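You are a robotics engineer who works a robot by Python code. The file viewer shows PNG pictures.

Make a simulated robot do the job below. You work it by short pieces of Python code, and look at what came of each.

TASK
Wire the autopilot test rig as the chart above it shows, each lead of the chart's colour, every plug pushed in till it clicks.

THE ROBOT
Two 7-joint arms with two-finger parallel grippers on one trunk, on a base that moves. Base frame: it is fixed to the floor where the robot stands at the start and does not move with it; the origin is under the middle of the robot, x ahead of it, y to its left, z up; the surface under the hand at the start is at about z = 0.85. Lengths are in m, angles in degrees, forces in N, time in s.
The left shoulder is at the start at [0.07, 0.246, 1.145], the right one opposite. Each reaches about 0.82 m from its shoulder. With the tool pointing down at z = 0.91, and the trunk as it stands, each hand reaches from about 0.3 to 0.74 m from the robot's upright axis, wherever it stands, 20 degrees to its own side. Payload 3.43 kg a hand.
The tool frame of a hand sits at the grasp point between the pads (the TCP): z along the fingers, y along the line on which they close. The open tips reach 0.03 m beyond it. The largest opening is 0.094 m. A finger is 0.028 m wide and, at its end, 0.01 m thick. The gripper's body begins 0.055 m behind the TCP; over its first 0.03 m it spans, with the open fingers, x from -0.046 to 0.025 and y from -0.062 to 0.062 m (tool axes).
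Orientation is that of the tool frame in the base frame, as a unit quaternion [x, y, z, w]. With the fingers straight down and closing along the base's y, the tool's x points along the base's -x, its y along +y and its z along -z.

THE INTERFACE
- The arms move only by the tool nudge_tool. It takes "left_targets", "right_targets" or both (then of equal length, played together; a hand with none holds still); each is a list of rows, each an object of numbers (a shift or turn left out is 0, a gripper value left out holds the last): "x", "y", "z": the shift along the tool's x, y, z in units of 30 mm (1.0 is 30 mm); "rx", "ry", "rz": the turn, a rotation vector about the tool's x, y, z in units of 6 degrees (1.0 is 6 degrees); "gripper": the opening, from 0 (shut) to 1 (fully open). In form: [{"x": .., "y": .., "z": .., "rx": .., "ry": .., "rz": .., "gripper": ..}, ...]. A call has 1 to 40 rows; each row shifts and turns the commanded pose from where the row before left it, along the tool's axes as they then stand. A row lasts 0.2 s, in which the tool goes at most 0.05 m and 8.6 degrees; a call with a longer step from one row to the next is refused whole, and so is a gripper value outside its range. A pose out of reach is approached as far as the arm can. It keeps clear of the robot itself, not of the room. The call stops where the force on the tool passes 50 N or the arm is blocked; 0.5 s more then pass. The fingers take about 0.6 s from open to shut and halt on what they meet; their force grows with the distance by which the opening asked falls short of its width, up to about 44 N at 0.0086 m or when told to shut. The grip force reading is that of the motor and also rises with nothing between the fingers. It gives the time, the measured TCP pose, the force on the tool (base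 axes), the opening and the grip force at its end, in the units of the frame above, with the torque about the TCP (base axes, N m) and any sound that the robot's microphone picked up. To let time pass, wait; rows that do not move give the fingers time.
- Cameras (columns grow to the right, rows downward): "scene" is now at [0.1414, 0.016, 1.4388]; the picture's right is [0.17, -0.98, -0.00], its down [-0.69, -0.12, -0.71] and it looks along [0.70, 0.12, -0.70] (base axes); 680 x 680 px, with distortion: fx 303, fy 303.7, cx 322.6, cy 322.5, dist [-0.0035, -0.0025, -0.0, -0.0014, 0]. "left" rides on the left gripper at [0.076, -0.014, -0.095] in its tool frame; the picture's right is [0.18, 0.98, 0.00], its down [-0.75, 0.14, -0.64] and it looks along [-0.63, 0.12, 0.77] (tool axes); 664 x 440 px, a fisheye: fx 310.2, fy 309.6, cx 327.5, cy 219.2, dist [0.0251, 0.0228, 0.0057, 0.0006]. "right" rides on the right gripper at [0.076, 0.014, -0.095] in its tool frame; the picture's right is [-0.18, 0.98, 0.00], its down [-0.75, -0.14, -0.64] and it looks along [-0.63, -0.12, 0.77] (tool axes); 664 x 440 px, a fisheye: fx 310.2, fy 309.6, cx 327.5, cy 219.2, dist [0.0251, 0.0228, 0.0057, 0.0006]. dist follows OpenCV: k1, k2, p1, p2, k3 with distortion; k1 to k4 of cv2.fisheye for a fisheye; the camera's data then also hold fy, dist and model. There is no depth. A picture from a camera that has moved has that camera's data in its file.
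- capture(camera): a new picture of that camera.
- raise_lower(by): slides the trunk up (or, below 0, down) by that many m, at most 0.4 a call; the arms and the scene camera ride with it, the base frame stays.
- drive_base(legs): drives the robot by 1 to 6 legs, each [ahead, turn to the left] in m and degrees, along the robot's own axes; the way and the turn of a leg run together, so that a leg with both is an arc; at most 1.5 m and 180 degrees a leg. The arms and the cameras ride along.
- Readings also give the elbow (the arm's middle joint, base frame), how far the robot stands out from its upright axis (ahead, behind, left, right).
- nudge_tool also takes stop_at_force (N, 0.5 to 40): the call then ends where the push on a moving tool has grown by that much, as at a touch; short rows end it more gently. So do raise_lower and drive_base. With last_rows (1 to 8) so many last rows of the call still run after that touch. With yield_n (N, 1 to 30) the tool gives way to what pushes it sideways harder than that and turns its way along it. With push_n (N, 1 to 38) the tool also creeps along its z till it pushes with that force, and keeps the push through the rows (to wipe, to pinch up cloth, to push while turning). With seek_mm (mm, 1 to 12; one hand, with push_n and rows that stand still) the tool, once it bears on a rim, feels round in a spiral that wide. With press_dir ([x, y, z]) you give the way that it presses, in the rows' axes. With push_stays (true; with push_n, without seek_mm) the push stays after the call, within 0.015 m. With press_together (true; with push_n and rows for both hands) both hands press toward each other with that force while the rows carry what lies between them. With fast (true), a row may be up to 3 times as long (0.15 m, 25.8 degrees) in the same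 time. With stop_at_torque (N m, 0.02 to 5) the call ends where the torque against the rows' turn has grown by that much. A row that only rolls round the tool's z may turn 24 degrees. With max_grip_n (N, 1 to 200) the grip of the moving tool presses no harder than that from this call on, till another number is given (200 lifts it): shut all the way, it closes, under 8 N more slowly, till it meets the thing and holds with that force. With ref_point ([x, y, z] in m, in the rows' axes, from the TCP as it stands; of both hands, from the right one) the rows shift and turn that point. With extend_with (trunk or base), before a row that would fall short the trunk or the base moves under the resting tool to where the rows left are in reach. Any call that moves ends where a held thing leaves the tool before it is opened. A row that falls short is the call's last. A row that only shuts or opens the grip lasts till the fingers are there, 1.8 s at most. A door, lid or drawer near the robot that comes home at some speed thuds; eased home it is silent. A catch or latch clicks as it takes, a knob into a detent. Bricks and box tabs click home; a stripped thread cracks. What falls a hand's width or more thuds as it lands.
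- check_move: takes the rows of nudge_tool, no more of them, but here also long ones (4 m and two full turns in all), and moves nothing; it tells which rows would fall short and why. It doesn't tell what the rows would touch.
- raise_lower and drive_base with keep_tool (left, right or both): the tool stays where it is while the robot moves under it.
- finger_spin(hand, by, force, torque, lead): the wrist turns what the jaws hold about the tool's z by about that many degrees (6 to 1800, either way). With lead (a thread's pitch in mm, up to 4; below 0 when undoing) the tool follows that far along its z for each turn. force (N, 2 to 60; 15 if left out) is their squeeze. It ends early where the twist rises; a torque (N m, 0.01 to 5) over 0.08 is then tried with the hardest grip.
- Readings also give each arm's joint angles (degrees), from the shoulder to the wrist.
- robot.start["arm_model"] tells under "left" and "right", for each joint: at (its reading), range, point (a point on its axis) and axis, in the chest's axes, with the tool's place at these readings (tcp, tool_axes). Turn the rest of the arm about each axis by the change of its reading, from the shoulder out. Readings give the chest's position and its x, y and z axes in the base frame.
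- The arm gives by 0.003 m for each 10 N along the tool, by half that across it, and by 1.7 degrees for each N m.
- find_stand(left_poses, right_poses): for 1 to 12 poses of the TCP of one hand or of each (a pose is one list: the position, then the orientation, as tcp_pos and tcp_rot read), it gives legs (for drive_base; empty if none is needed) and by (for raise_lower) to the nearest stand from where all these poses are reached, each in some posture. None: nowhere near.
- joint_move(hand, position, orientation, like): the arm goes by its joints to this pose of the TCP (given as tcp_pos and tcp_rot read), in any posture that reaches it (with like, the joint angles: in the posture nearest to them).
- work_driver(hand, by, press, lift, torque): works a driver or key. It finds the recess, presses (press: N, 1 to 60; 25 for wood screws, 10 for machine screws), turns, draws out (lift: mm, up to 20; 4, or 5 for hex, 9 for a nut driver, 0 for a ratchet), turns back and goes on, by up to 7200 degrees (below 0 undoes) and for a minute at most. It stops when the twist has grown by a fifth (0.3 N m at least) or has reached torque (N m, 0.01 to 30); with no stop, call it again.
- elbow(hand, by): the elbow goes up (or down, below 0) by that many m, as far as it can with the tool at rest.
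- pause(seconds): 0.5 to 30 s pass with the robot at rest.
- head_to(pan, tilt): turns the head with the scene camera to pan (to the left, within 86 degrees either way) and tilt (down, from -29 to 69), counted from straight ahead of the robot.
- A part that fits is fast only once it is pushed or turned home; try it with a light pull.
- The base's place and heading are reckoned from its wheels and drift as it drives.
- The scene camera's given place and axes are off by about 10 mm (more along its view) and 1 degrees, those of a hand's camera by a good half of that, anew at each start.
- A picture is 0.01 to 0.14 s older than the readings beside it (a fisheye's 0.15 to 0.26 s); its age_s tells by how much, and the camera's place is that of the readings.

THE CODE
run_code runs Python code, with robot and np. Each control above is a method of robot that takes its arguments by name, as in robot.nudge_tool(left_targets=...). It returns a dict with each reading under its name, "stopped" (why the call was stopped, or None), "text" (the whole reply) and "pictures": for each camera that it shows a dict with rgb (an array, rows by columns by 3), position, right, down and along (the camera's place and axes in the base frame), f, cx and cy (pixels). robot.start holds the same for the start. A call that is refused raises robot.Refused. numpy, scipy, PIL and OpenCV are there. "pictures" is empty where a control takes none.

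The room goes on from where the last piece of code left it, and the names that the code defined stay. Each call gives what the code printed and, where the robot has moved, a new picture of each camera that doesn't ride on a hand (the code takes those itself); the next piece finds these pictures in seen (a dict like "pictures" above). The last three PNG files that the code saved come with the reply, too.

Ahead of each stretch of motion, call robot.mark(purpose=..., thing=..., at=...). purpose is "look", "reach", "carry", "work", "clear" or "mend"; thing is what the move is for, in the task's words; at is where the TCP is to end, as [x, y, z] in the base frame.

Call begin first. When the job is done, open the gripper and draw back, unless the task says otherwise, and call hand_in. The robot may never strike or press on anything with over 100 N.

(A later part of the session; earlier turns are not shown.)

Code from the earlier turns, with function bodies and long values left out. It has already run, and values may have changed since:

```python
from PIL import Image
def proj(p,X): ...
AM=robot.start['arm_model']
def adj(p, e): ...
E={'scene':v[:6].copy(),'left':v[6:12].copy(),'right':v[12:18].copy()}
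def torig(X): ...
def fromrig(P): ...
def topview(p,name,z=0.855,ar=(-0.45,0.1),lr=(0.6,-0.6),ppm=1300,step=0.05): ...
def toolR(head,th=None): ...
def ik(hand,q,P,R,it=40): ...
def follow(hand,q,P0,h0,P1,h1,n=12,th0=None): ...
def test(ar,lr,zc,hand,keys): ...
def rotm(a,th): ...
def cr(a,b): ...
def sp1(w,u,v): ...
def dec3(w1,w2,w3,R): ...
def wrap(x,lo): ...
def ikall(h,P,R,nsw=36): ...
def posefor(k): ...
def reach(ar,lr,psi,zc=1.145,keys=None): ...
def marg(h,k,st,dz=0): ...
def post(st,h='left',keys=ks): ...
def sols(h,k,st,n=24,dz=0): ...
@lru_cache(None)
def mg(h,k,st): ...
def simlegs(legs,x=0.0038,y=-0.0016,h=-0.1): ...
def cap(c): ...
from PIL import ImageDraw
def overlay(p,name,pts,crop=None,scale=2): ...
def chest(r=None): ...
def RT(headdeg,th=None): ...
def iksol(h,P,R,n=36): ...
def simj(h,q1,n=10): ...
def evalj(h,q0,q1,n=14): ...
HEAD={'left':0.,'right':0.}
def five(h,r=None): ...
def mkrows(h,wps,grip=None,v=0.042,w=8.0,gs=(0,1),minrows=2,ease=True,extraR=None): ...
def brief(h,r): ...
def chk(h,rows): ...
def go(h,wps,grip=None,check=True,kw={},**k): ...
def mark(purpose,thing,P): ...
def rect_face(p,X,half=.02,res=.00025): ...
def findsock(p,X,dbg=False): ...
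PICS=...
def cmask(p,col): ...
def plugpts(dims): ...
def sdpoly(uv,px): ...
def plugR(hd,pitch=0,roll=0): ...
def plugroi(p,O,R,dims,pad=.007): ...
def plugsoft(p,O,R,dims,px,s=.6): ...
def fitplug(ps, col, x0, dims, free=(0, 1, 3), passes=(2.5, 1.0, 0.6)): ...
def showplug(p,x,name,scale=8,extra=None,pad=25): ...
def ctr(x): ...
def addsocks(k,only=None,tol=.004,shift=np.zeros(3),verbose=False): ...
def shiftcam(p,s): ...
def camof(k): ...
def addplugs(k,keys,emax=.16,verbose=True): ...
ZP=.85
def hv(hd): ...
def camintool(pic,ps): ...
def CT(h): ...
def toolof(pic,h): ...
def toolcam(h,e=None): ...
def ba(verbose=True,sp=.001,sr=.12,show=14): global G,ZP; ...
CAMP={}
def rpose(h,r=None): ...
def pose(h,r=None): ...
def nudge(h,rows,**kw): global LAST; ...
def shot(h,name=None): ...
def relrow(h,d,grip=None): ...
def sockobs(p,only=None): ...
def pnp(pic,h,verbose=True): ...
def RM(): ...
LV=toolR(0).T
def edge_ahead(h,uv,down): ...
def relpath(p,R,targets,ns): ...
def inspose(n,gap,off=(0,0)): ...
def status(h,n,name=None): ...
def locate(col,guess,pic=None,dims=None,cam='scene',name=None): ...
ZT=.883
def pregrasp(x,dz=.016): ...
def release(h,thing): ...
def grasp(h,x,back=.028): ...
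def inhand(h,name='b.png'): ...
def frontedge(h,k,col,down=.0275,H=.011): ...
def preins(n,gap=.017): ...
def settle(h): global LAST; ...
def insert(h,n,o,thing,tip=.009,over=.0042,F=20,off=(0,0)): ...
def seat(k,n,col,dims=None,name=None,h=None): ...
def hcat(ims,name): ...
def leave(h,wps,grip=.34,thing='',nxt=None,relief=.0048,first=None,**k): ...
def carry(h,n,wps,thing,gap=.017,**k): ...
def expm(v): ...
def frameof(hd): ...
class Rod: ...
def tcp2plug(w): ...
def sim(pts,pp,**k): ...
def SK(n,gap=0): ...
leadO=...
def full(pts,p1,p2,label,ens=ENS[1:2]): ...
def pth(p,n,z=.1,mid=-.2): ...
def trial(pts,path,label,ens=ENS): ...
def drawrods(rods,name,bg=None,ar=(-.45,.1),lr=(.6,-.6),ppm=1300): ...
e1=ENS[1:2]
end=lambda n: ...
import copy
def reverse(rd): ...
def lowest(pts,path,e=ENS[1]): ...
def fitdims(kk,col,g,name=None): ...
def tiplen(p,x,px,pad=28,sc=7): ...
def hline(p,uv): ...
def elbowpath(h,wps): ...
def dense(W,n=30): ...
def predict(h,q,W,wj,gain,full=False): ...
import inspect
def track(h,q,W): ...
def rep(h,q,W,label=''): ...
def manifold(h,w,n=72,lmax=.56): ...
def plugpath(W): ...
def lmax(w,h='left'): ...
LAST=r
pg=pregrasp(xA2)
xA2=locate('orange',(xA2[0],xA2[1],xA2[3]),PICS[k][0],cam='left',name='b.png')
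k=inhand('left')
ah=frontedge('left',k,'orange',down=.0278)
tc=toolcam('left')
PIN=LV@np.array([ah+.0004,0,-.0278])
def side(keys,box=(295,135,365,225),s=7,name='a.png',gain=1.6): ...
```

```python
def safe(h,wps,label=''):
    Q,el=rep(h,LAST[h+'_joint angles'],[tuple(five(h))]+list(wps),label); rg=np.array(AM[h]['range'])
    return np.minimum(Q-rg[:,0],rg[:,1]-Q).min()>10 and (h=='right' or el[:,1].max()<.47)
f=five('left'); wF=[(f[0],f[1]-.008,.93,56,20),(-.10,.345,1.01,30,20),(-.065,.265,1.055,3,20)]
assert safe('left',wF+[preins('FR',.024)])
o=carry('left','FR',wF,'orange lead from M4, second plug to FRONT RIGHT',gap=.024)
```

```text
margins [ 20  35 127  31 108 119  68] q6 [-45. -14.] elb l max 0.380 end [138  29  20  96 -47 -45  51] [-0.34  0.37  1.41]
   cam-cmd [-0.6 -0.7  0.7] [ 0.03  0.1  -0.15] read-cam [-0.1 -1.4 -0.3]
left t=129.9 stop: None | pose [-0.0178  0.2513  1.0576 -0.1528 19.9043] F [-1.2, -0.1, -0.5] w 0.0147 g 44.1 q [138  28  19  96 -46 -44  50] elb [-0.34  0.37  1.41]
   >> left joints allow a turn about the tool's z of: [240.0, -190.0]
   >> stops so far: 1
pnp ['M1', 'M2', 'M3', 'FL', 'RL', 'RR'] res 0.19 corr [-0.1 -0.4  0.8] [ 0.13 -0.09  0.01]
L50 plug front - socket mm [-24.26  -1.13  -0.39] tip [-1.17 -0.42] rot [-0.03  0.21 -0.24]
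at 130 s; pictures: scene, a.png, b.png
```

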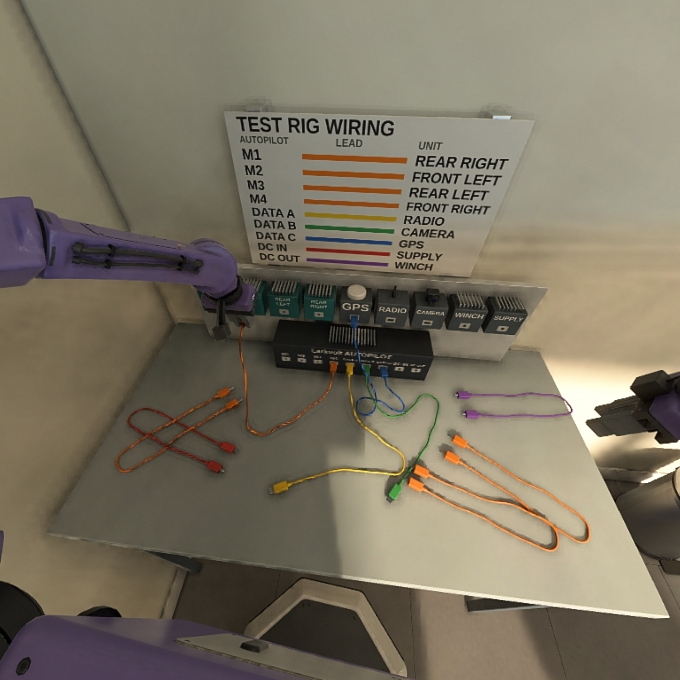

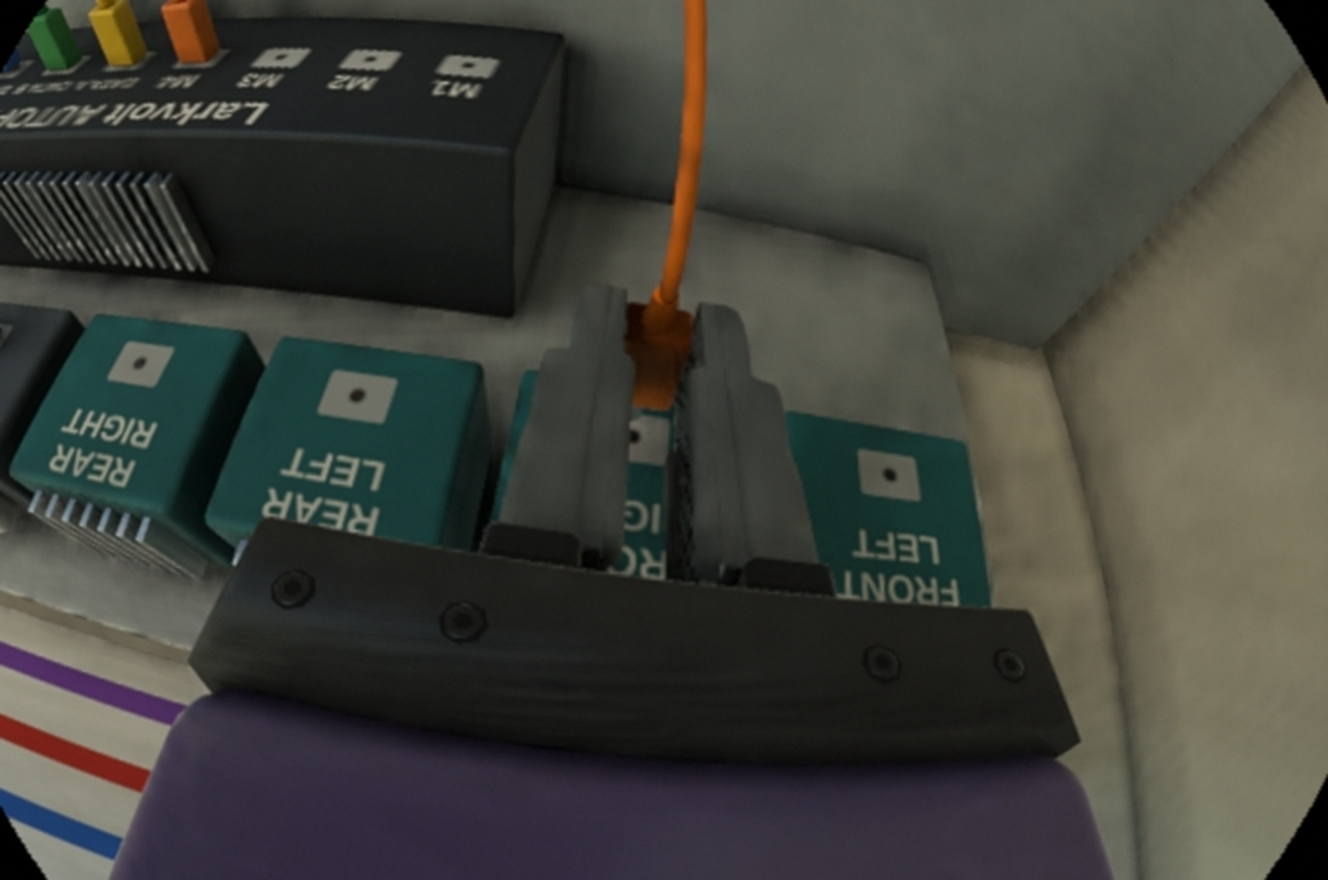

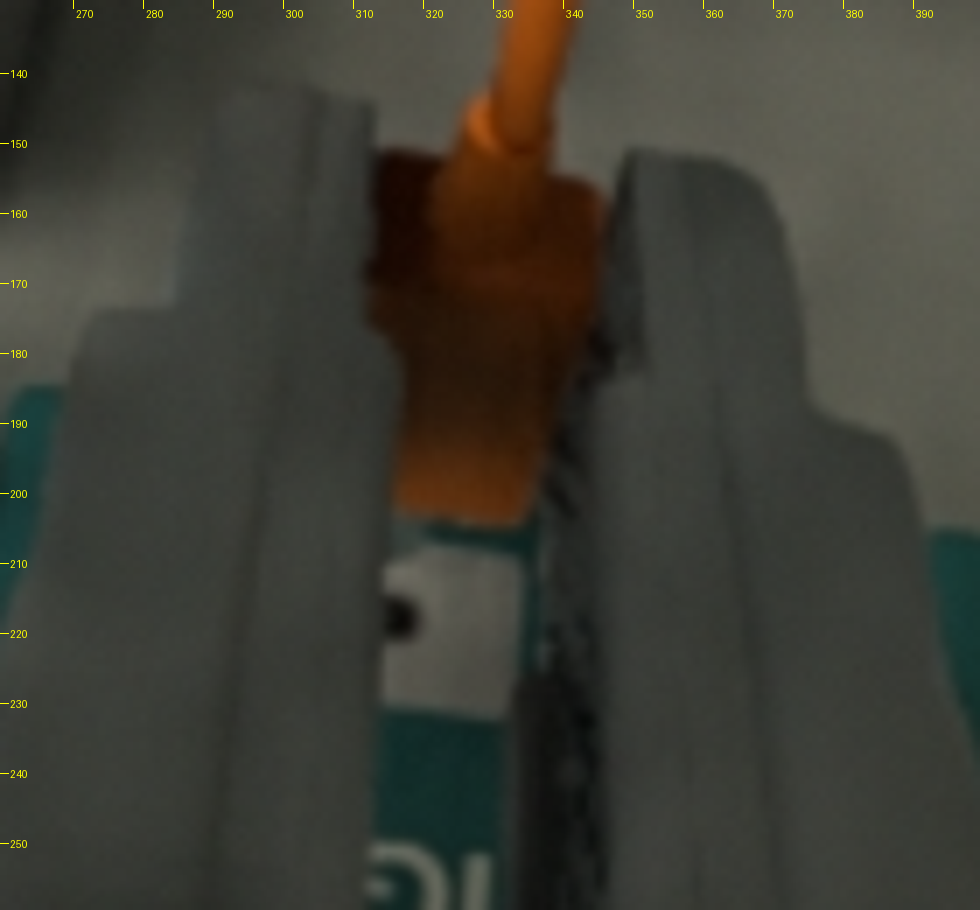

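```python
o=insert('left','FR',o,'orange plug into FRONT RIGHT',tip=.015,over=.0078,F=22)
```

```text
cam-cmd [-6.4 -1.5 -0.5] [0.13 1.15 0.22] read-cam [-0.2  0.1 -0.8]
left t=133.9 stop: None | pose [ 0.0078  0.2509  1.0574  0.3074 18.9729] F [-12.9, -2.5, -2.1] w 0.0147 g 43.9 q [132  27  23  87 -42 -49  47] elb [-0.33  0.36  1.39]
   >> left joints allow a turn about the tool's z of: [240.0, -190.0]
   >> heard: snap
   >> stops so far: 1
pnp ['FL', 'RL', 'RR'] res 0.09 corr [ 0.9 -0.4  0.7] [ 0.03 -0.05 -0.08]
L51 plug front - socket mm [ 0.72 -0.17 -0.73] tip [-0.12 -0.9 ] rot [0.09 1.04 0.31]
at 134 s; pictures: scene, b.png
```

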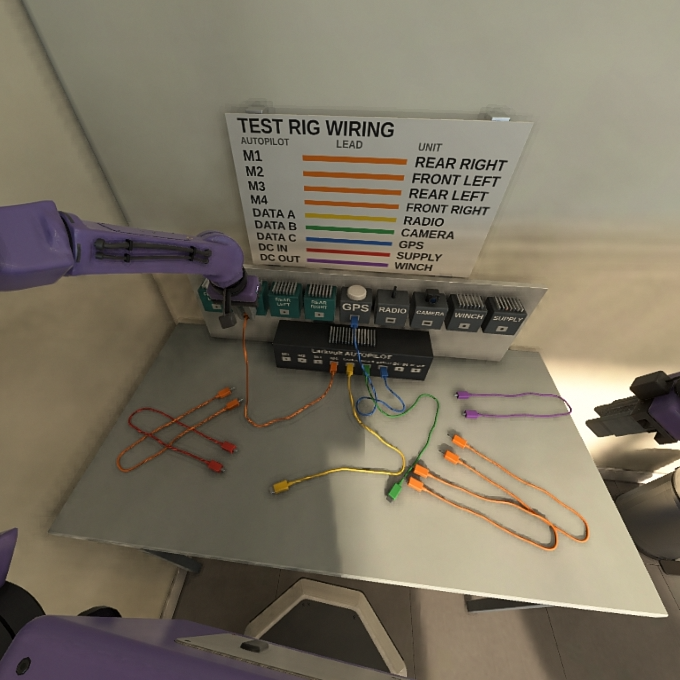

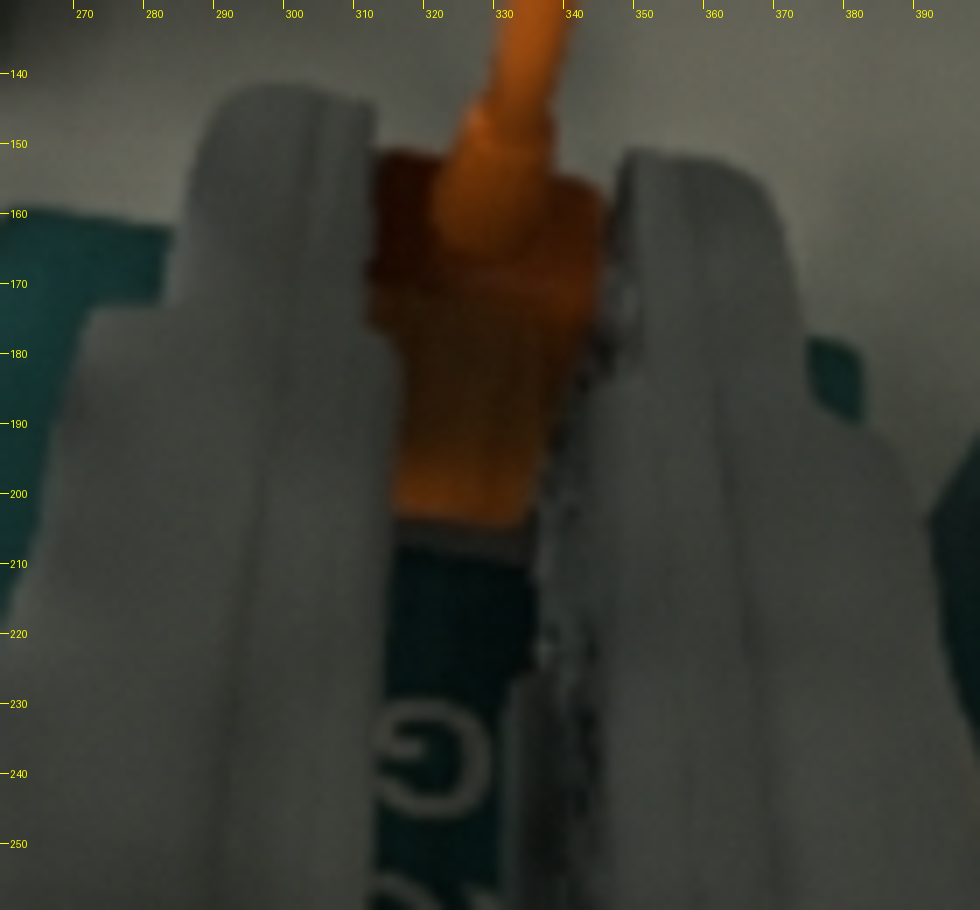

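```python
sc=cap('scene'); topview(adj(sc,E['scene']),'b.png',ZP,(-.42,.12),(.6,-.05),2000)
xO1=locate('orange',(-.117,.272,-46),sc); xO2=locate('orange',(-.086,.304,-46),sc)
print(np.round(leadO,3))
pg=pregrasp(xO1); g=pg[:2]+(ZT,)+pg[3:]; t=preins('M2',.024); tt=preins('M2',0)
c2={'a':[(-.145,.29,.92,-42,20),(-.19,.235,.965,-25,20),(-.175,.16,.97,-8,20),(-.11,.128,.945,0,20)],
    'b':[(-.145,.29,.93,-42,20),(-.185,.24,1.0,-25,20),(-.17,.16,1.0,-8,20),(-.11,.128,.955,0,20)],
    'c':[(-.15,.29,.92,-45,20),(-.21,.23,.95,-45,20),(-.2,.14,.96,-25,20),(-.12,.124,.945,-3,20)]}
outs=[]
for nm,w in c2.items():
    o_=trial(leadO,plugpath([g]+w+[t,tt]),nm); outs+=o_[1:2]
drawrods(outs,'a.png')
```

```text
plug orange [-0.1155  0.2708] head -45.3 err 0.26
plug orange [-0.0861  0.3025] head -46.7 err 0.28
[[-0.117  0.272]
 [-0.139  0.297]
 [-0.19   0.352]
 [-0.235  0.388]
 [-0.275  0.424]
 [-0.298  0.452]
 [-0.29   0.48 ]
 [-0.262  0.485]
 [-0.21   0.44 ]
 [-0.16   0.385]
 [-0.108  0.329]
 [-0.086  0.304]]
a [-0.06, 0.33, 0.005, 18.0, -1.0] [-0.063, 0.328, 0.005, 22.0, -1.0] [-0.068, 0.332, 0.005, 24.0, -1.0] bight [-0.27  0.16  0.  ]
b [-0.057, 0.328, 0.005, 17.0, -1.0] [-0.058, 0.331, 0.005, 21.0, -1.0] [-0.066, 0.331, 0.005, 24.0, -1.0] bight [-0.27  0.17  0.  ]
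c [-0.064, 0.324, 0.005, 17.0, -1.0] [-0.061, 0.326, 0.005, 21.0, -1.0] [-0.068, 0.332, 0.005, 24.0, -1.0] bight [-0.27  0.16  0.  ]
at 134 s; pictures: b.png, a.png
```

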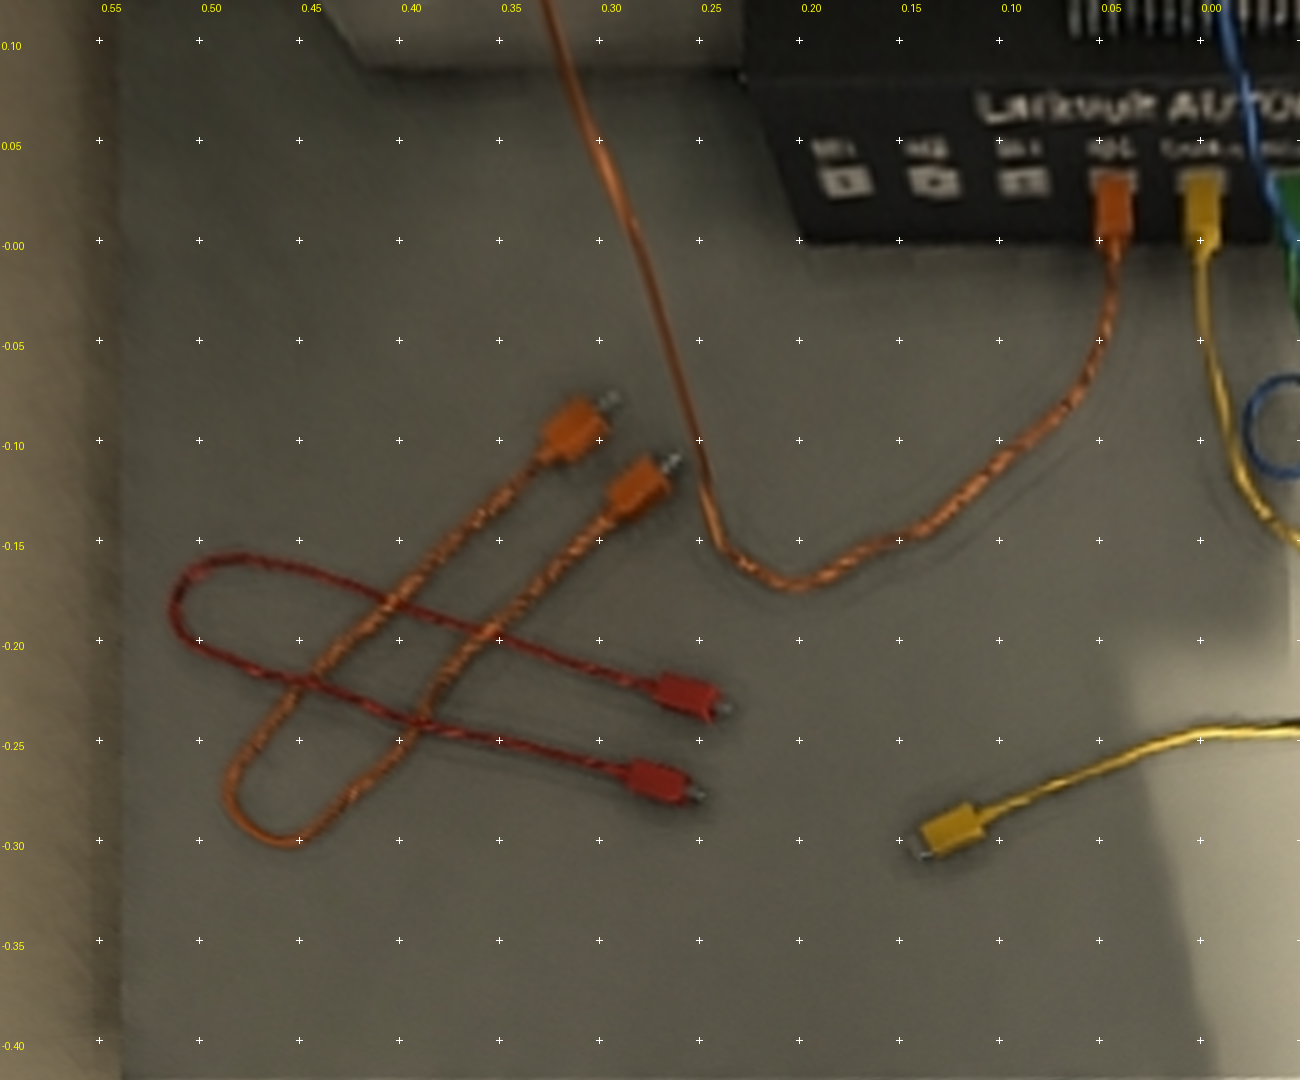

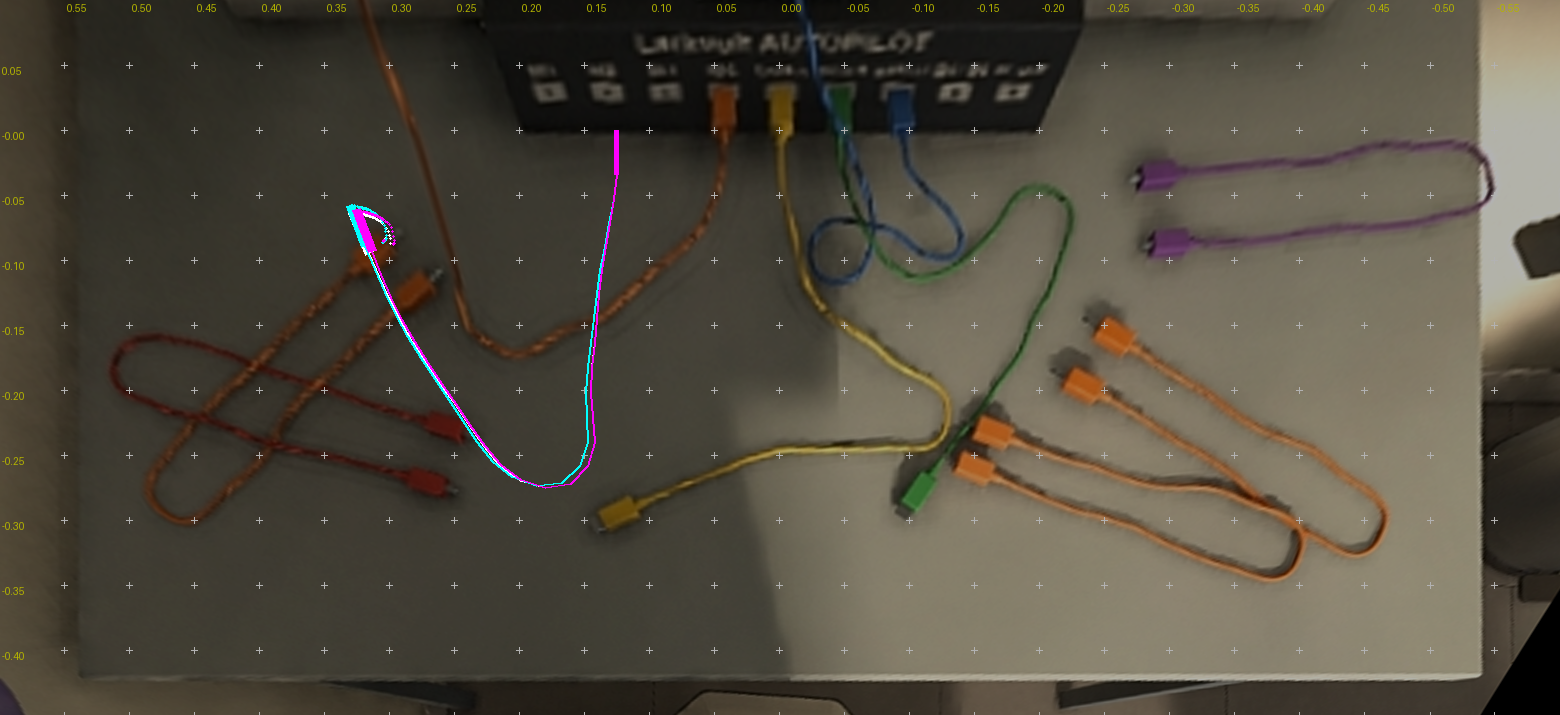

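```python
def crossings(rd,poly):
    L=rd.line(); out=[]
    for i in range(len(L)-1):
        for j in range(len(poly)-1):
            A=np.array([L[i+1,:2]-L[i,:2],poly[j]-poly[j+1]]).T
            if abs(np.linalg.det(A))<1e-12: continue
            s=np.linalg.solve(A,poly[j]-L[i,:2])
            if 0<=s[0]<1 and 0<=s[1]<1: X=L[i]+s[0]*(L[i+1]-L[i]); out.append((i,np.round(X,3).tolist()))
    return out
R1leg=np.array([[-.279,.255],[-.265,.29],[-.24,.39],[-.222,.445],[-.205,.5]])
def stepsim(pts,W,e=e1[0]):
    pp=plugpath(W); rd=Rod(pts,**e); rd.pose[3]=pp[0][3]+wrap(rd.pose[3]-pp[0][3],-180)
    D=dense(W); D=np.array(D); snaps=[]
    for w in D[::3].tolist()+[D[-1].tolist()]:
        rd.run(plugpath([w])); snaps.append((w,copy.deepcopy(rd)))
    return snaps
import copy
wO=[(-.14,.295,.93,-45,20),(-.14,.285,1.03,-45,20),(-.15,.22,1.10,-42,20),(-.15,.15,1.08,-25,20),(-.11,.126,.97,-3,20)]
sn=stepsim(leadO,[g]+wO+[t,tt])
for w,rd in sn: print(np.round(w,2),crossings(rd,R1leg),rd.free())
drawrods([rd for w,rd in sn[::2]],'a.png',ar=(-.42,.05),lr=(.6,0),ppm=2000)
```

```text
[ -0.14   0.29   0.88 -45.32  20.  ] [(8, [-0.239, 0.392, 0.001]), (18, [-0.219, 0.454, 0.002])] [ -0.085   0.305   0.005 -49.      0.   ]
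[ -0.14   0.29   0.94 -45.    20.  ] [(8, [-0.24, 0.391, 0.014]), (18, [-0.219, 0.454, 0.002])] [ -0.085   0.305   0.005 -49.      0.   ]
[ -0.14   0.29   1.   -45.    20.  ] [(9, [-0.242, 0.38, 0.035]), (18, [-0.221, 0.447, 0.002])] [ -0.082   0.3     0.005 -54.     -2.   ]
[ -0.14   0.27   1.06 -44.66  20.  ] [(10, [-0.252, 0.342, 0.044]), (17, [-0.236, 0.403, 0.001])] [ -0.041   0.297   0.006 -41.     -7.   ]
[ -0.15   0.23   1.1  -42.38  20.  ] [(13, [-0.269, 0.28, 0.031]), (15, [-0.262, 0.304, 0.008])] [ -0.004   0.323   0.009  -8.    -53.   ]
[ -0.15   0.17   1.09 -33.3   20.  ] [] [ -0.002   0.325   0.008   5.    -25.   ]
[ -0.15   0.14   1.07 -20.52  20.  ] [] [-0.001  0.325  0.006  9.    -6.   ]
[-0.13  0.13  1.01 -7.88 20.  ] [] [-0.003  0.326  0.005 15.     0.   ]
[-0.1   0.13  0.95 -1.76 20.  ] [] [-0.004  0.326  0.005 17.     0.   ]
[-0.05  0.13  0.92  0.   20.  ] [] [-0.004  0.326  0.005 17.     0.   ]
[-0.03  0.13  0.92  0.   20.  ] [] [-0.004  0.326  0.005 16.     0.   ]
at 134 s; pictures: a.png
```

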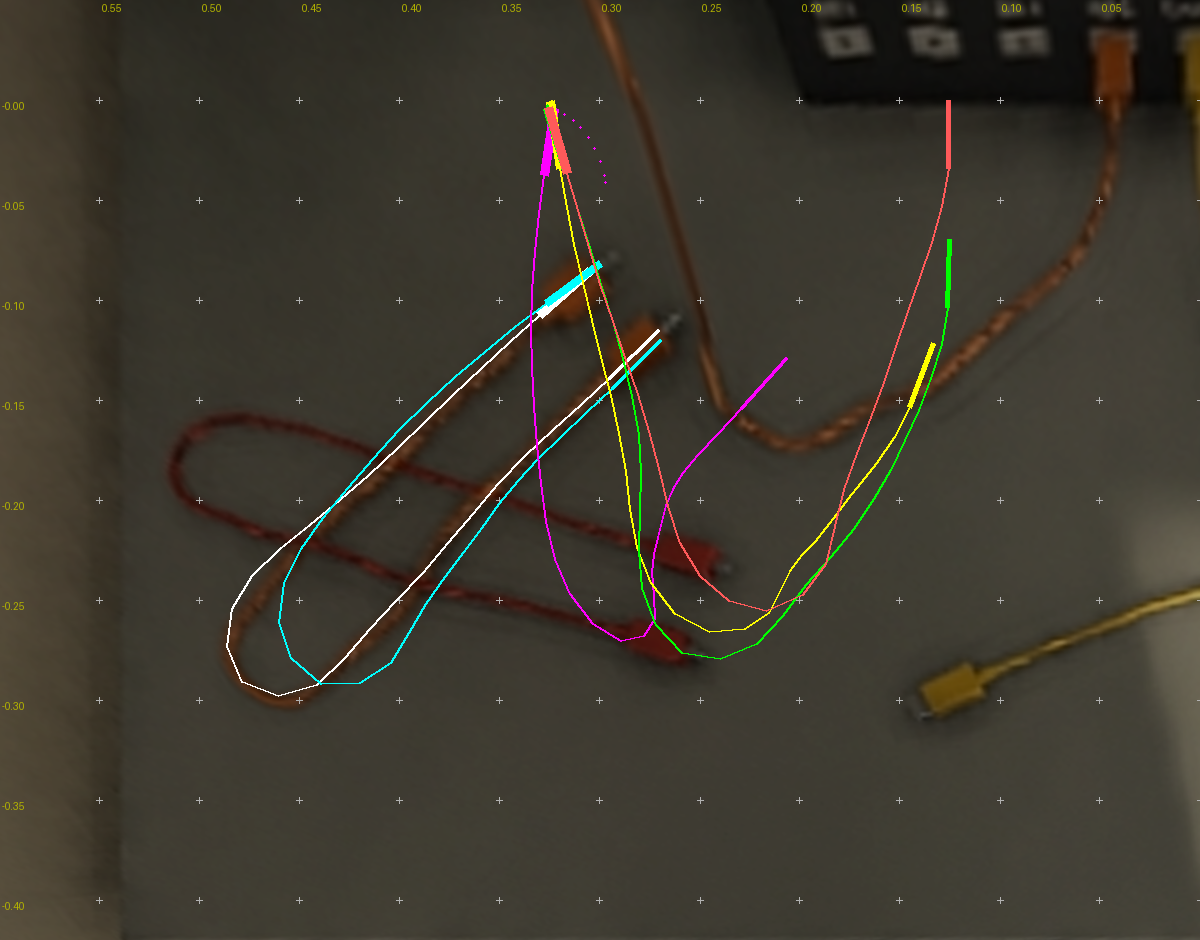

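```python
h='left'; f=five(h); q0=LAST['left_joint angles']; first=(f[0]-.016,f[1],f[2]+.036,f[3],f[4])
wR=[(-.065,.29,1.10,-10,20),(-.125,.318,1.03,-32,20),(pg[0]-.002,pg[1]+.006,.94,-44,20),pg]
Q,el=rep(h,q0,[tuple(f),first]+wR+[g],'reach'); print(np.round(Q[::4]).astype(int)); qg=Q[-1]
c2={'a':[(-.135,.295,.93,-47,20),(-.125,.30,1.02,-52,20),(-.11,.28,1.09,-55,20),(-.11,.2,1.11,-45,20),(-.115,.14,1.07,-22,20),(-.095,.126,.97,-3,20)],
    'b':[(-.135,.295,.93,-45,20),(-.125,.305,1.02,-45,20),(-.105,.305,1.10,-45,20),(-.10,.22,1.12,-40,20),(-.11,.14,1.07,-20,20),(-.095,.126,.97,-3,20)]}
for nm,w in c2.items():
    Q2,el=rep(h,qg,[g]+w+[t,tt],nm); print(np.round(Q2[::5]).astype(int))
    sn=stepsim(leadO,[g]+w+[t,tt])
    for w_,rd in sn: print(np.round(w_,2),crossings(rd,R1leg),rd.free())
    drawrods([rd for w_,rd in sn[2:10]]+[sn[-1][1]],nm+'.png',ar=(-.35,.05),lr=(.55,.05),ppm=1600)
```

```text
reach margins [ 14  50 124  28  89 112 123] q6 [-52. -27.] elb l max 0.501 end [121  55  19 108 -75 -27   3] [-0.37  0.47  1.3 ]
[[132  27  23  87 -42 -49  47]
 [146  35  19 100 -45 -51  45]
 [156  51  12 112 -53 -51  30]
 [153  61   9 116 -62 -48  14]
 [135  60  15 114 -70 -37   4]]
a margins [ 21  20 119  28  89 100 100] q6 [-64. -17.] elb l max 0.505 end [119   1  17  87 -51 -25  67] [-0.28  0.24  1.35]
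[[121  55  19 108 -75 -27   3]
 [140  64  18 113 -60 -47  -5]
 [149  61  24 109 -44 -63  -8]
 [148  44  28 113 -43 -54  14]
 [148  24  25 116 -49 -38  43]
 [137   1  16 109 -53 -20  69]
 [119   1  17  87 -51 -25  67]]
[ -0.14   0.29   0.88 -45.32  20.  ] [(8, [-0.239, 0.392, 0.001]), (18, [-0.219, 0.454, 0.002])] [ -0.085   0.305   0.005 -49.      0.   ]
[ -0.13   0.3    0.94 -47.64  20.  ] [(8, [-0.238, 0.395, 0.013]), (18, [-0.219, 0.455, 0.002])] [ -0.085   0.305   0.005 -49.      0.   ]
[ -0.13   0.3    1.   -51.16  20.  ] [(9, [-0.24, 0.391, 0.031]), (17, [-0.22, 0.453, 0.002])] [ -0.081   0.298   0.005 -56.     -2.   ]
[ -0.11   0.29   1.07 -54.26  20.  ] [(12, [-0.246, 0.366, 0.031]), (15, [-0.235, 0.406, 0.003])] [ -0.022   0.287   0.006 -45.    -14.   ]
[ -0.11   0.25   1.1  -52.92  20.  ] [] [  0.031   0.307   0.009 -21.    -68.   ]
[ -0.11   0.19   1.11 -43.62  20.  ] [] [  0.044   0.325   0.008   4.    -75.   ]
[ -0.11   0.16   1.09 -32.21  20.  ] [] [  0.045   0.319   0.008   8.    -25.   ]
[ -0.11   0.14   1.06 -20.08  20.  ] [] [ 0.045  0.319  0.005 13.    -4.   ]
[-0.1   0.13  1.   -7.23 20.  ] [] [ 0.041  0.318  0.005 17.     0.   ]
[-0.08  0.13  0.94 -1.15 20.  ] [] [ 0.039  0.317  0.005 17.     1.   ]
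[-0.03  0.13  0.92  0.   20.  ] [] [ 0.038  0.315  0.005 17.     1.   ]
[-0.03  0.13  0.92  0.   20.  ] [] [ 0.039  0.315  0.005 16.     1.   ]
b margins [ 16  20 120  30  89 100  99] q6 [-64. -17.] elb l max 0.504 end [119   2  17  87 -51 -26  67] [-0.28  0.24  1.35]
[[121  55  19 108 -75 -27   3]
 [142  63  15 114 -63 -45   2]
 [154  61  19 110 -46 -62   1]
 [151  47  26 111 -42 -57  14]
 [147  24  25 114 -48 -38  45]
 [137   1  16 109 -54 -20  70]
 [119   2  17  87 -51 -26  67]]
[ -0.14   0.29   0.88 -45.32  20.  ] [(8, [-0.239, 0.392, 0.001]), (18, [-0.219, 0.454, 0.002])] [ -0.085   0.305   0.005 -49.      0.   ]
[ -0.13   0.3    0.94 -45.    20.  ] [(8, [-0.239, 0.394, 0.013]), (18, [-0.219, 0.455, 0.002])] [ -0.085   0.305   0.005 -49.      0.   ]
[ -0.13   0.3    1.   -45.    20.  ] [(9, [-0.24, 0.391, 0.032]), (18, [-0.22, 0.453, 0.002])] [ -0.082   0.299   0.005 -55.     -2.   ]
[ -0.11   0.3    1.07 -45.    20.  ] [(12, [-0.246, 0.366, 0.037]), (16, [-0.232, 0.415, 0.002])] [ -0.031   0.289   0.006 -47.    -14.   ]
[ -0.1    0.3    1.11 -44.61  20.  ] [] [  0.022   0.305   0.008 -27.    -77.   ]
[ -0.1    0.23   1.12 -40.52  20.  ] [] [  0.048   0.329   0.008   2.    -81.   ]
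[ -0.11   0.17   1.1  -30.78  20.  ] [] [  0.049   0.327   0.009  10.    -44.   ]
[ -0.11   0.14   1.06 -18.19  20.  ] [] [ 0.049  0.324  0.005 16.    -3.   ]
[-0.1   0.13  1.   -6.76 20.  ] [] [ 0.045  0.323  0.005 20.     0.   ]
[-0.08  0.13  0.94 -1.15 20.  ] [] [ 0.042  0.32   0.005 19.     1.   ]
[-0.03  0.13  0.92  0.   20.  ] [] [ 0.042  0.318  0.005 18.     1.   ]
[-0.03  0.13  0.92  0.   20.  ] [] [ 0.042  0.318  0.005 17.     1.   ]
at 134 s; pictures: a.png, b.png
```

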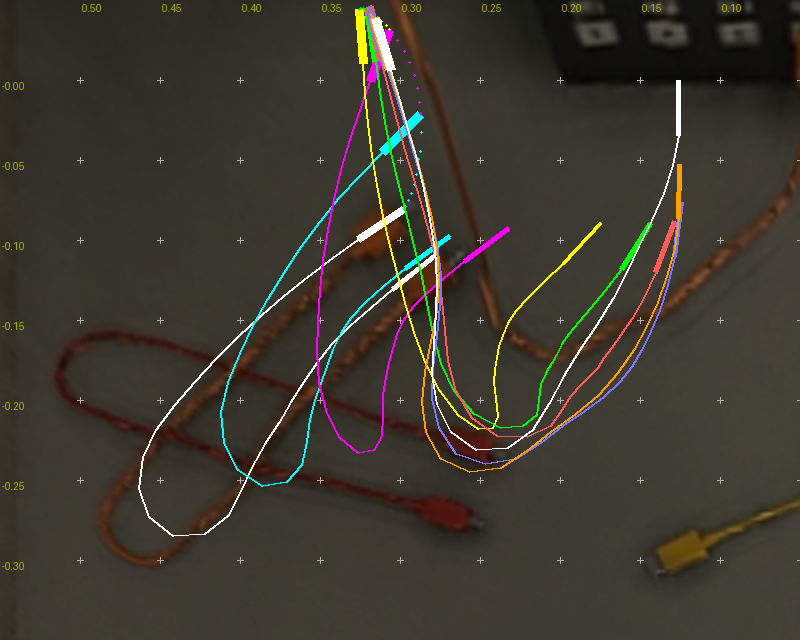

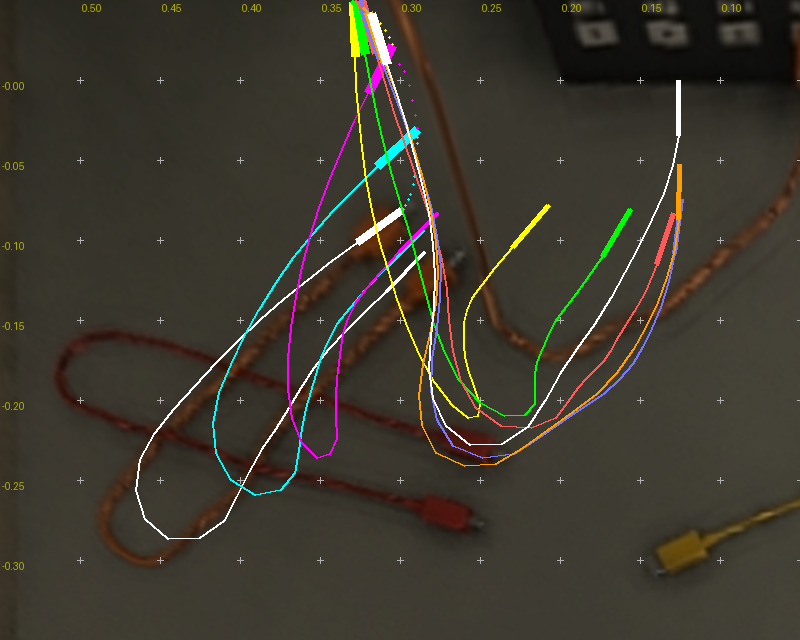

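```python
wR=[(-.07,.268,1.095,-6,20),(-.128,.292,1.02,-28,20),(pg[0]-.002,pg[1]+.003,.935,-44,20),pg]
wO=[(-.137,.293,.93,-46,20),(-.135,.29,1.01,-48,20),(-.135,.265,1.065,-48,20),(-.14,.19,1.085,-38,20)]
wO2=[(-.135,.14,1.05,-20,20),(-.10,.126,.965,-3,20)]
S=manifold(h,first,72); S=[s for s in S if s[2][2]>1.38 and 0<s[1][1]<32 and s[1][0]>0]
for m,q,e in S:
    print('start',np.round(q).astype(int),np.round(e,3))
    Q,el=rep(h,q,[first]+wR+[g],'  reach'); Q2,el=rep(h,Q[-1],[g]+wO,'  c1'); Q3,el=rep(h,Q2[-1],[wO[-1]]+wO2+[t,tt],'  c2')
print(lmax(wO[-1]))
sn=stepsim(leadO,[g]+wO+wO2+[t,tt])
for w_,rd in sn: print(np.round(w_,2),crossings(rd,R1leg),rd.free())
drawrods([rd for w_,rd in sn[2:9]]+[sn[-1][1]],'a.png',ar=(-.35,.05),lr=(.55,.05),ppm=1600)
```

```text
start [142  19  12  91 -25 -45  37] [-0.351  0.33   1.438]
  reach margins [ 13  42 135  25 101 119 135] q6 [-45. -17.] elb l max 0.454 end [125  45  10 108 -63 -17  -7] [-0.35  0.44  1.33]
  c1 margins [ 13  56 131  23 101 118 157] q6 [-46. -17.] elb l max 0.474 end [156  33  16 121 -41 -37  15] [-0.41  0.4   1.45]
  c2 margins [ 14  13 130  22 123 127 118] q6 [-37. -12.] elb l max 0.396 end [121  -6  10  87 -32 -20  52] [-0.29  0.2   1.36]
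start [143  15   9  91 -19 -43  32] [-0.352  0.314  1.444]
  reach margins [ 13  38 138  25 108 121 140] q6 [-43. -14.] elb l max 0.441 end [125  42   8 108 -56 -14 -13] [-0.34  0.43  1.34]
  c1 margins [ 12  52 133  23 108 121 159] q6 [-43. -14.] elb l max 0.461 end [157  29  14 121 -35 -34   9] [-0.41  0.38  1.46]
  c2 margins [ 13  11 132  22 129 130 127] q6 [-34. -11.] elb l max 0.380 end [121  -9   8  87 -22 -18  44] [-0.29  0.19  1.36]
start [143  11   5  91 -11 -41  26] [-0.353  0.297  1.448]
  reach margins [ 13  34 141  25 116 123 146] q6 [-41. -12.] elb l max 0.429 end [126  39   6 108 -48 -12 -20] [-0.34  0.42  1.35]
  c1 margins [ 11  48 135  23 116 124 152] q6 [-40. -12.] elb l max 0.447 end [158  25  12 121 -28 -32   3] [-0.42  0.36  1.47]
  c2 margins [ 12   9 133  22 136 132 135] q6 [-32. -10.] elb l max 0.364 end [121 -11   5  87 -13 -17  37] [-0.3   0.18  1.36]
start [144   8   2  91  -3 -40  20] [-0.353  0.28   1.451]
  reach margins [ 13  31 142  25 125 124 144] q6 [-40. -10.] elb l max 0.418 end [126  37   5 108 -39 -10 -28] [-0.33  0.41  1.35]
  c1 margins [ 11  44 137  23 125 127 144] q6 [-37. -10.] elb l max 0.432 end [159  21  10 121 -21 -30  -4] [-0.42  0.35  1.48]
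  c2 margins [ 11   8 134  22 143 134 143] q6 [-30. -10.] elb l max 0.347 end [122 -13   3  87  -3 -17  29] [-0.3   0.17  1.36]
start [144   4  -1  91   5 -39  14] [-0.353  0.262  1.453]
  reach margins [ 13  27 142  25 134 125 135] q6 [-39.  -9.] elb l max 0.409 end [126  35   3 108 -30  -9 -37] [-0.33  0.41  1.35]
  c1 margins [ 10  41 139  23 134 130 135] q6 [-34.  -9.] elb l max 0.417 end [160  18   8 121 -12 -28 -12] [-0.42  0.33  1.49]
  c2 margins [ 10   6 136  22 152 136 151] q6 [-28. -10.] elb l max 0.330 end [122 -16   1  87   7 -17  21] [-0.3   0.16  1.36]
start [143   0  -4  91  14 -39   8] [-0.353  0.245  1.453]
  reach margins [ 13  23 141  25 144 125 126] q6 [-39.  -8.] elb l max 0.401 end [126  34   3 108 -20  -8 -46] [-0.33  0.4   1.36]
  c1 margins [ 10  37 141  23 144 131 126] q6 [-33.  -8.] elb l max 0.403 end [160  14   6 121  -3 -27 -20] [-0.42  0.31  1.49]
  c2 margins [ 10   4 137  22 147 137 152] q6 [-27. -10.] elb l max 0.313 end [122 -18  -1  87  17 -17  13] [-0.31  0.15  1.36]
start [138  30  24  91 -42 -53  50] [-0.349  0.375  1.412]
  reach margins [ 16  53 123  25  89 111 122] q6 [-53. -27.] elb l max 0.491 end [121  55  19 108 -75 -27   4] [-0.37  0.47  1.3 ]
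  c1 margins [ 18  67 123  23  89 108 145] q6 [-56. -27.] elb l max 0.503 end [151  44  24 121 -53 -48  27] [-0.41  0.44  1.42]
  c2 margins [ 19  23 122  22 101 116  92] q6 [-48. -21.] elb l max 0.437 end [118   5  21  87 -58 -29  72] [-0.28  0.25  1.35]
start [140  26  20  91 -37 -50  46] [-0.35   0.361  1.422]
  reach margins [ 14  49 127  25  91 114 126] q6 [-50. -24.] elb l max 0.480 end [122  52  16 108 -73 -24   1] [-0.36  0.47  1.31]
  c1 margins [ 16  63 126  23  91 111 149] q6 [-53. -24.] elb l max 0.494 end [153  40  21 121 -49 -44  23] [-0.41  0.42  1.43]
  c2 margins [ 17  18 125  22 110 120 101] q6 [-44. -16.] elb l max 0.424 end [119   1  17  87 -50 -25  66] [-0.28  0.23  1.35]
start [141  23  16  91 -32 -47  42] [-0.351  0.346  1.431]
  reach margins [ 14  46 131  25  95 117 130] q6 [-47. -20.] elb l max 0.468 end [124  48  13 108 -69 -20  -2] [-0.35  0.45  1.32]
  c1 margins [ 14  59 128  23  95 115 153] q6 [-49. -20.] elb l max 0.485 end [155  36  19 121 -45 -41  19] [-0.41  0.41  1.44]
  c2 margins [ 15  15 128  22 118 123 110] q6 [-41. -13.] elb l max 0.411 end [120  -3  13  87 -41 -22  59] [-0.29  0.22  1.36]
0.499
[ -0.14   0.29   0.88 -45.32  20.  ] [(8, [-0.239, 0.392, 0.001]), (18, [-0.219, 0.454, 0.002])] [ -0.085   0.305   0.005 -49.      0.   ]
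[ -0.14   0.29   0.94 -46.31  20.  ] [(8, [-0.239, 0.393, 0.013]), (18, [-0.219, 0.455, 0.002])] [ -0.085   0.305   0.005 -49.      0.   ]
[ -0.14   0.29   1.   -47.97  20.  ] [(9, [-0.242, 0.383, 0.033]), (18, [-0.221, 0.448, 0.002])] [ -0.081   0.298   0.005 -55.     -2.   ]
[ -0.14   0.27   1.06 -48.    20.  ] [(11, [-0.253, 0.339, 0.038]), (16, [-0.238, 0.396, 0.001])] [ -0.032   0.295   0.006 -39.     -8.   ]
[ -0.14   0.21   1.08 -42.12  20.  ] [(13, [-0.265, 0.292, 0.012]), (14, [-0.263, 0.297, 0.009])] [  0.001   0.312   0.007 -13.    -20.   ]
[ -0.14   0.17   1.08 -31.71  20.  ] [] [ 0.004  0.317  0.006  1.    -9.   ]
[ -0.13   0.14   1.05 -19.75  20.  ] [] [ 0.005  0.319  0.005  7.    -3.   ]
[-0.12  0.13  0.99 -7.19 20.  ] [] [ 0.004  0.32   0.005 11.     0.   ]
[-0.08  0.13  0.94 -1.12 20.  ] [] [ 0.003  0.32   0.005 13.     0.   ]
[-0.03  0.13  0.92  0.   20.  ] [] [ 0.003  0.32   0.005 12.     0.   ]
[-0.03  0.13  0.92  0.   20.  ] [] [ 0.003  0.32   0.005 12.     0.   ]
at 134 s; pictures: a.png
```

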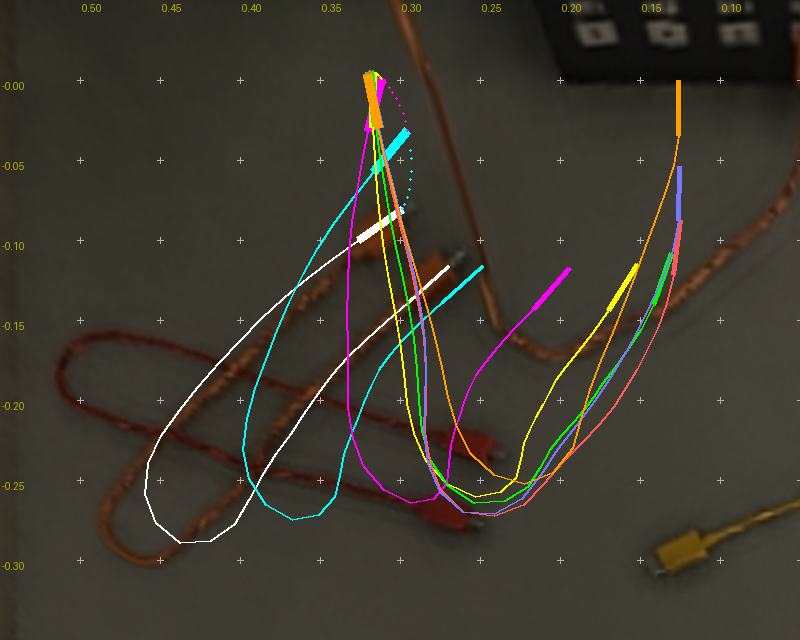

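```python
def release(h,thing,relief=.005,open_=.27):
    f=five(h); first=(f[0]-relief-.016,f[1],f[2]+.036,f[3],f[4]); mark('clear',thing,first)
    nudge(h,[relrow(h,(-relief,0,.0005)),{'gripper':open_}]); f=five(h); return (f[0]-.016,f[1],f[2]+.036,f[3],f[4])
def onward(h,first,wps,nxt,grip=.34,check=True,**k):
    if check: assert safe(h,[first]+list(wps))
    rows=mkrows(h,[first]+list(wps),None,**k)
    for w in rows[3:]: w['gripper']=grip
    assert chk(h,rows)
    if nxt: mark('reach',nxt,wps[-1])
    r=nudge(h,rows+[{'x':0.},{'x':0.}]); HEAD[h]=wps[-1][3]; brief(h,r); return r
def elb(h,by):
    global LAST
    r=robot.elbow(hand=h,by=by); LAST=r; CAMP.clear(); brief(h,r); return r
first=release('left','orange plug in FRONT RIGHT',relief=.0055)
elb('left',.026)
r=onward('left',first,wR,'second orange lead, first plug')
k=shot('left','a.png'); xO1=locate('orange',(xO1[0],xO1[1],xO1[3]),PICS[k][0],cam='left',name='b.png')
```

```text
cam-cmd [5.4 1.8 0.7] [-0.01 -1.21  0.  ] read-cam [ 0.8 -1.8  0.1]
left t=135.7 stop: None | pose [ 0.0064  0.2511  1.0571  0.4283 20.082 ] F [0.3, 0.1, 0.1] w 0.0261 g 0.0 q [137  18  12  88 -29 -40  37] elb [-0.33  0.33  1.42]
   >> stops so far: 1
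 margins [ 12  42 135  25 101 121 134] q6 [-43. -19.] elb l max 0.456 end [129  47   9 111 -63 -19  -6] [-0.36  0.45  1.34]
   cam-cmd [ 4.2 -0.1  0.8] [-0.1   0.06 -0.16] read-cam [-0.6 -0.6  0.2]
left t=138.3 stop: None | pose [ -0.131    0.2906   0.8998 -45.4848  20.0282] F [-0.2, -0.3, 0.7] w 0.0318 g 0.1 q [129  46   9 110 -60 -19  -8] elb [-0.35  0.45  1.34]
   >> left joints allow a turn about the tool's z of: [180.0, -290.0]
   >> stops so far: 1
plug orange [-0.1144  0.2703] head -49.9 err 0.15
at 138 s; pictures: scene, a.png, b.png
```

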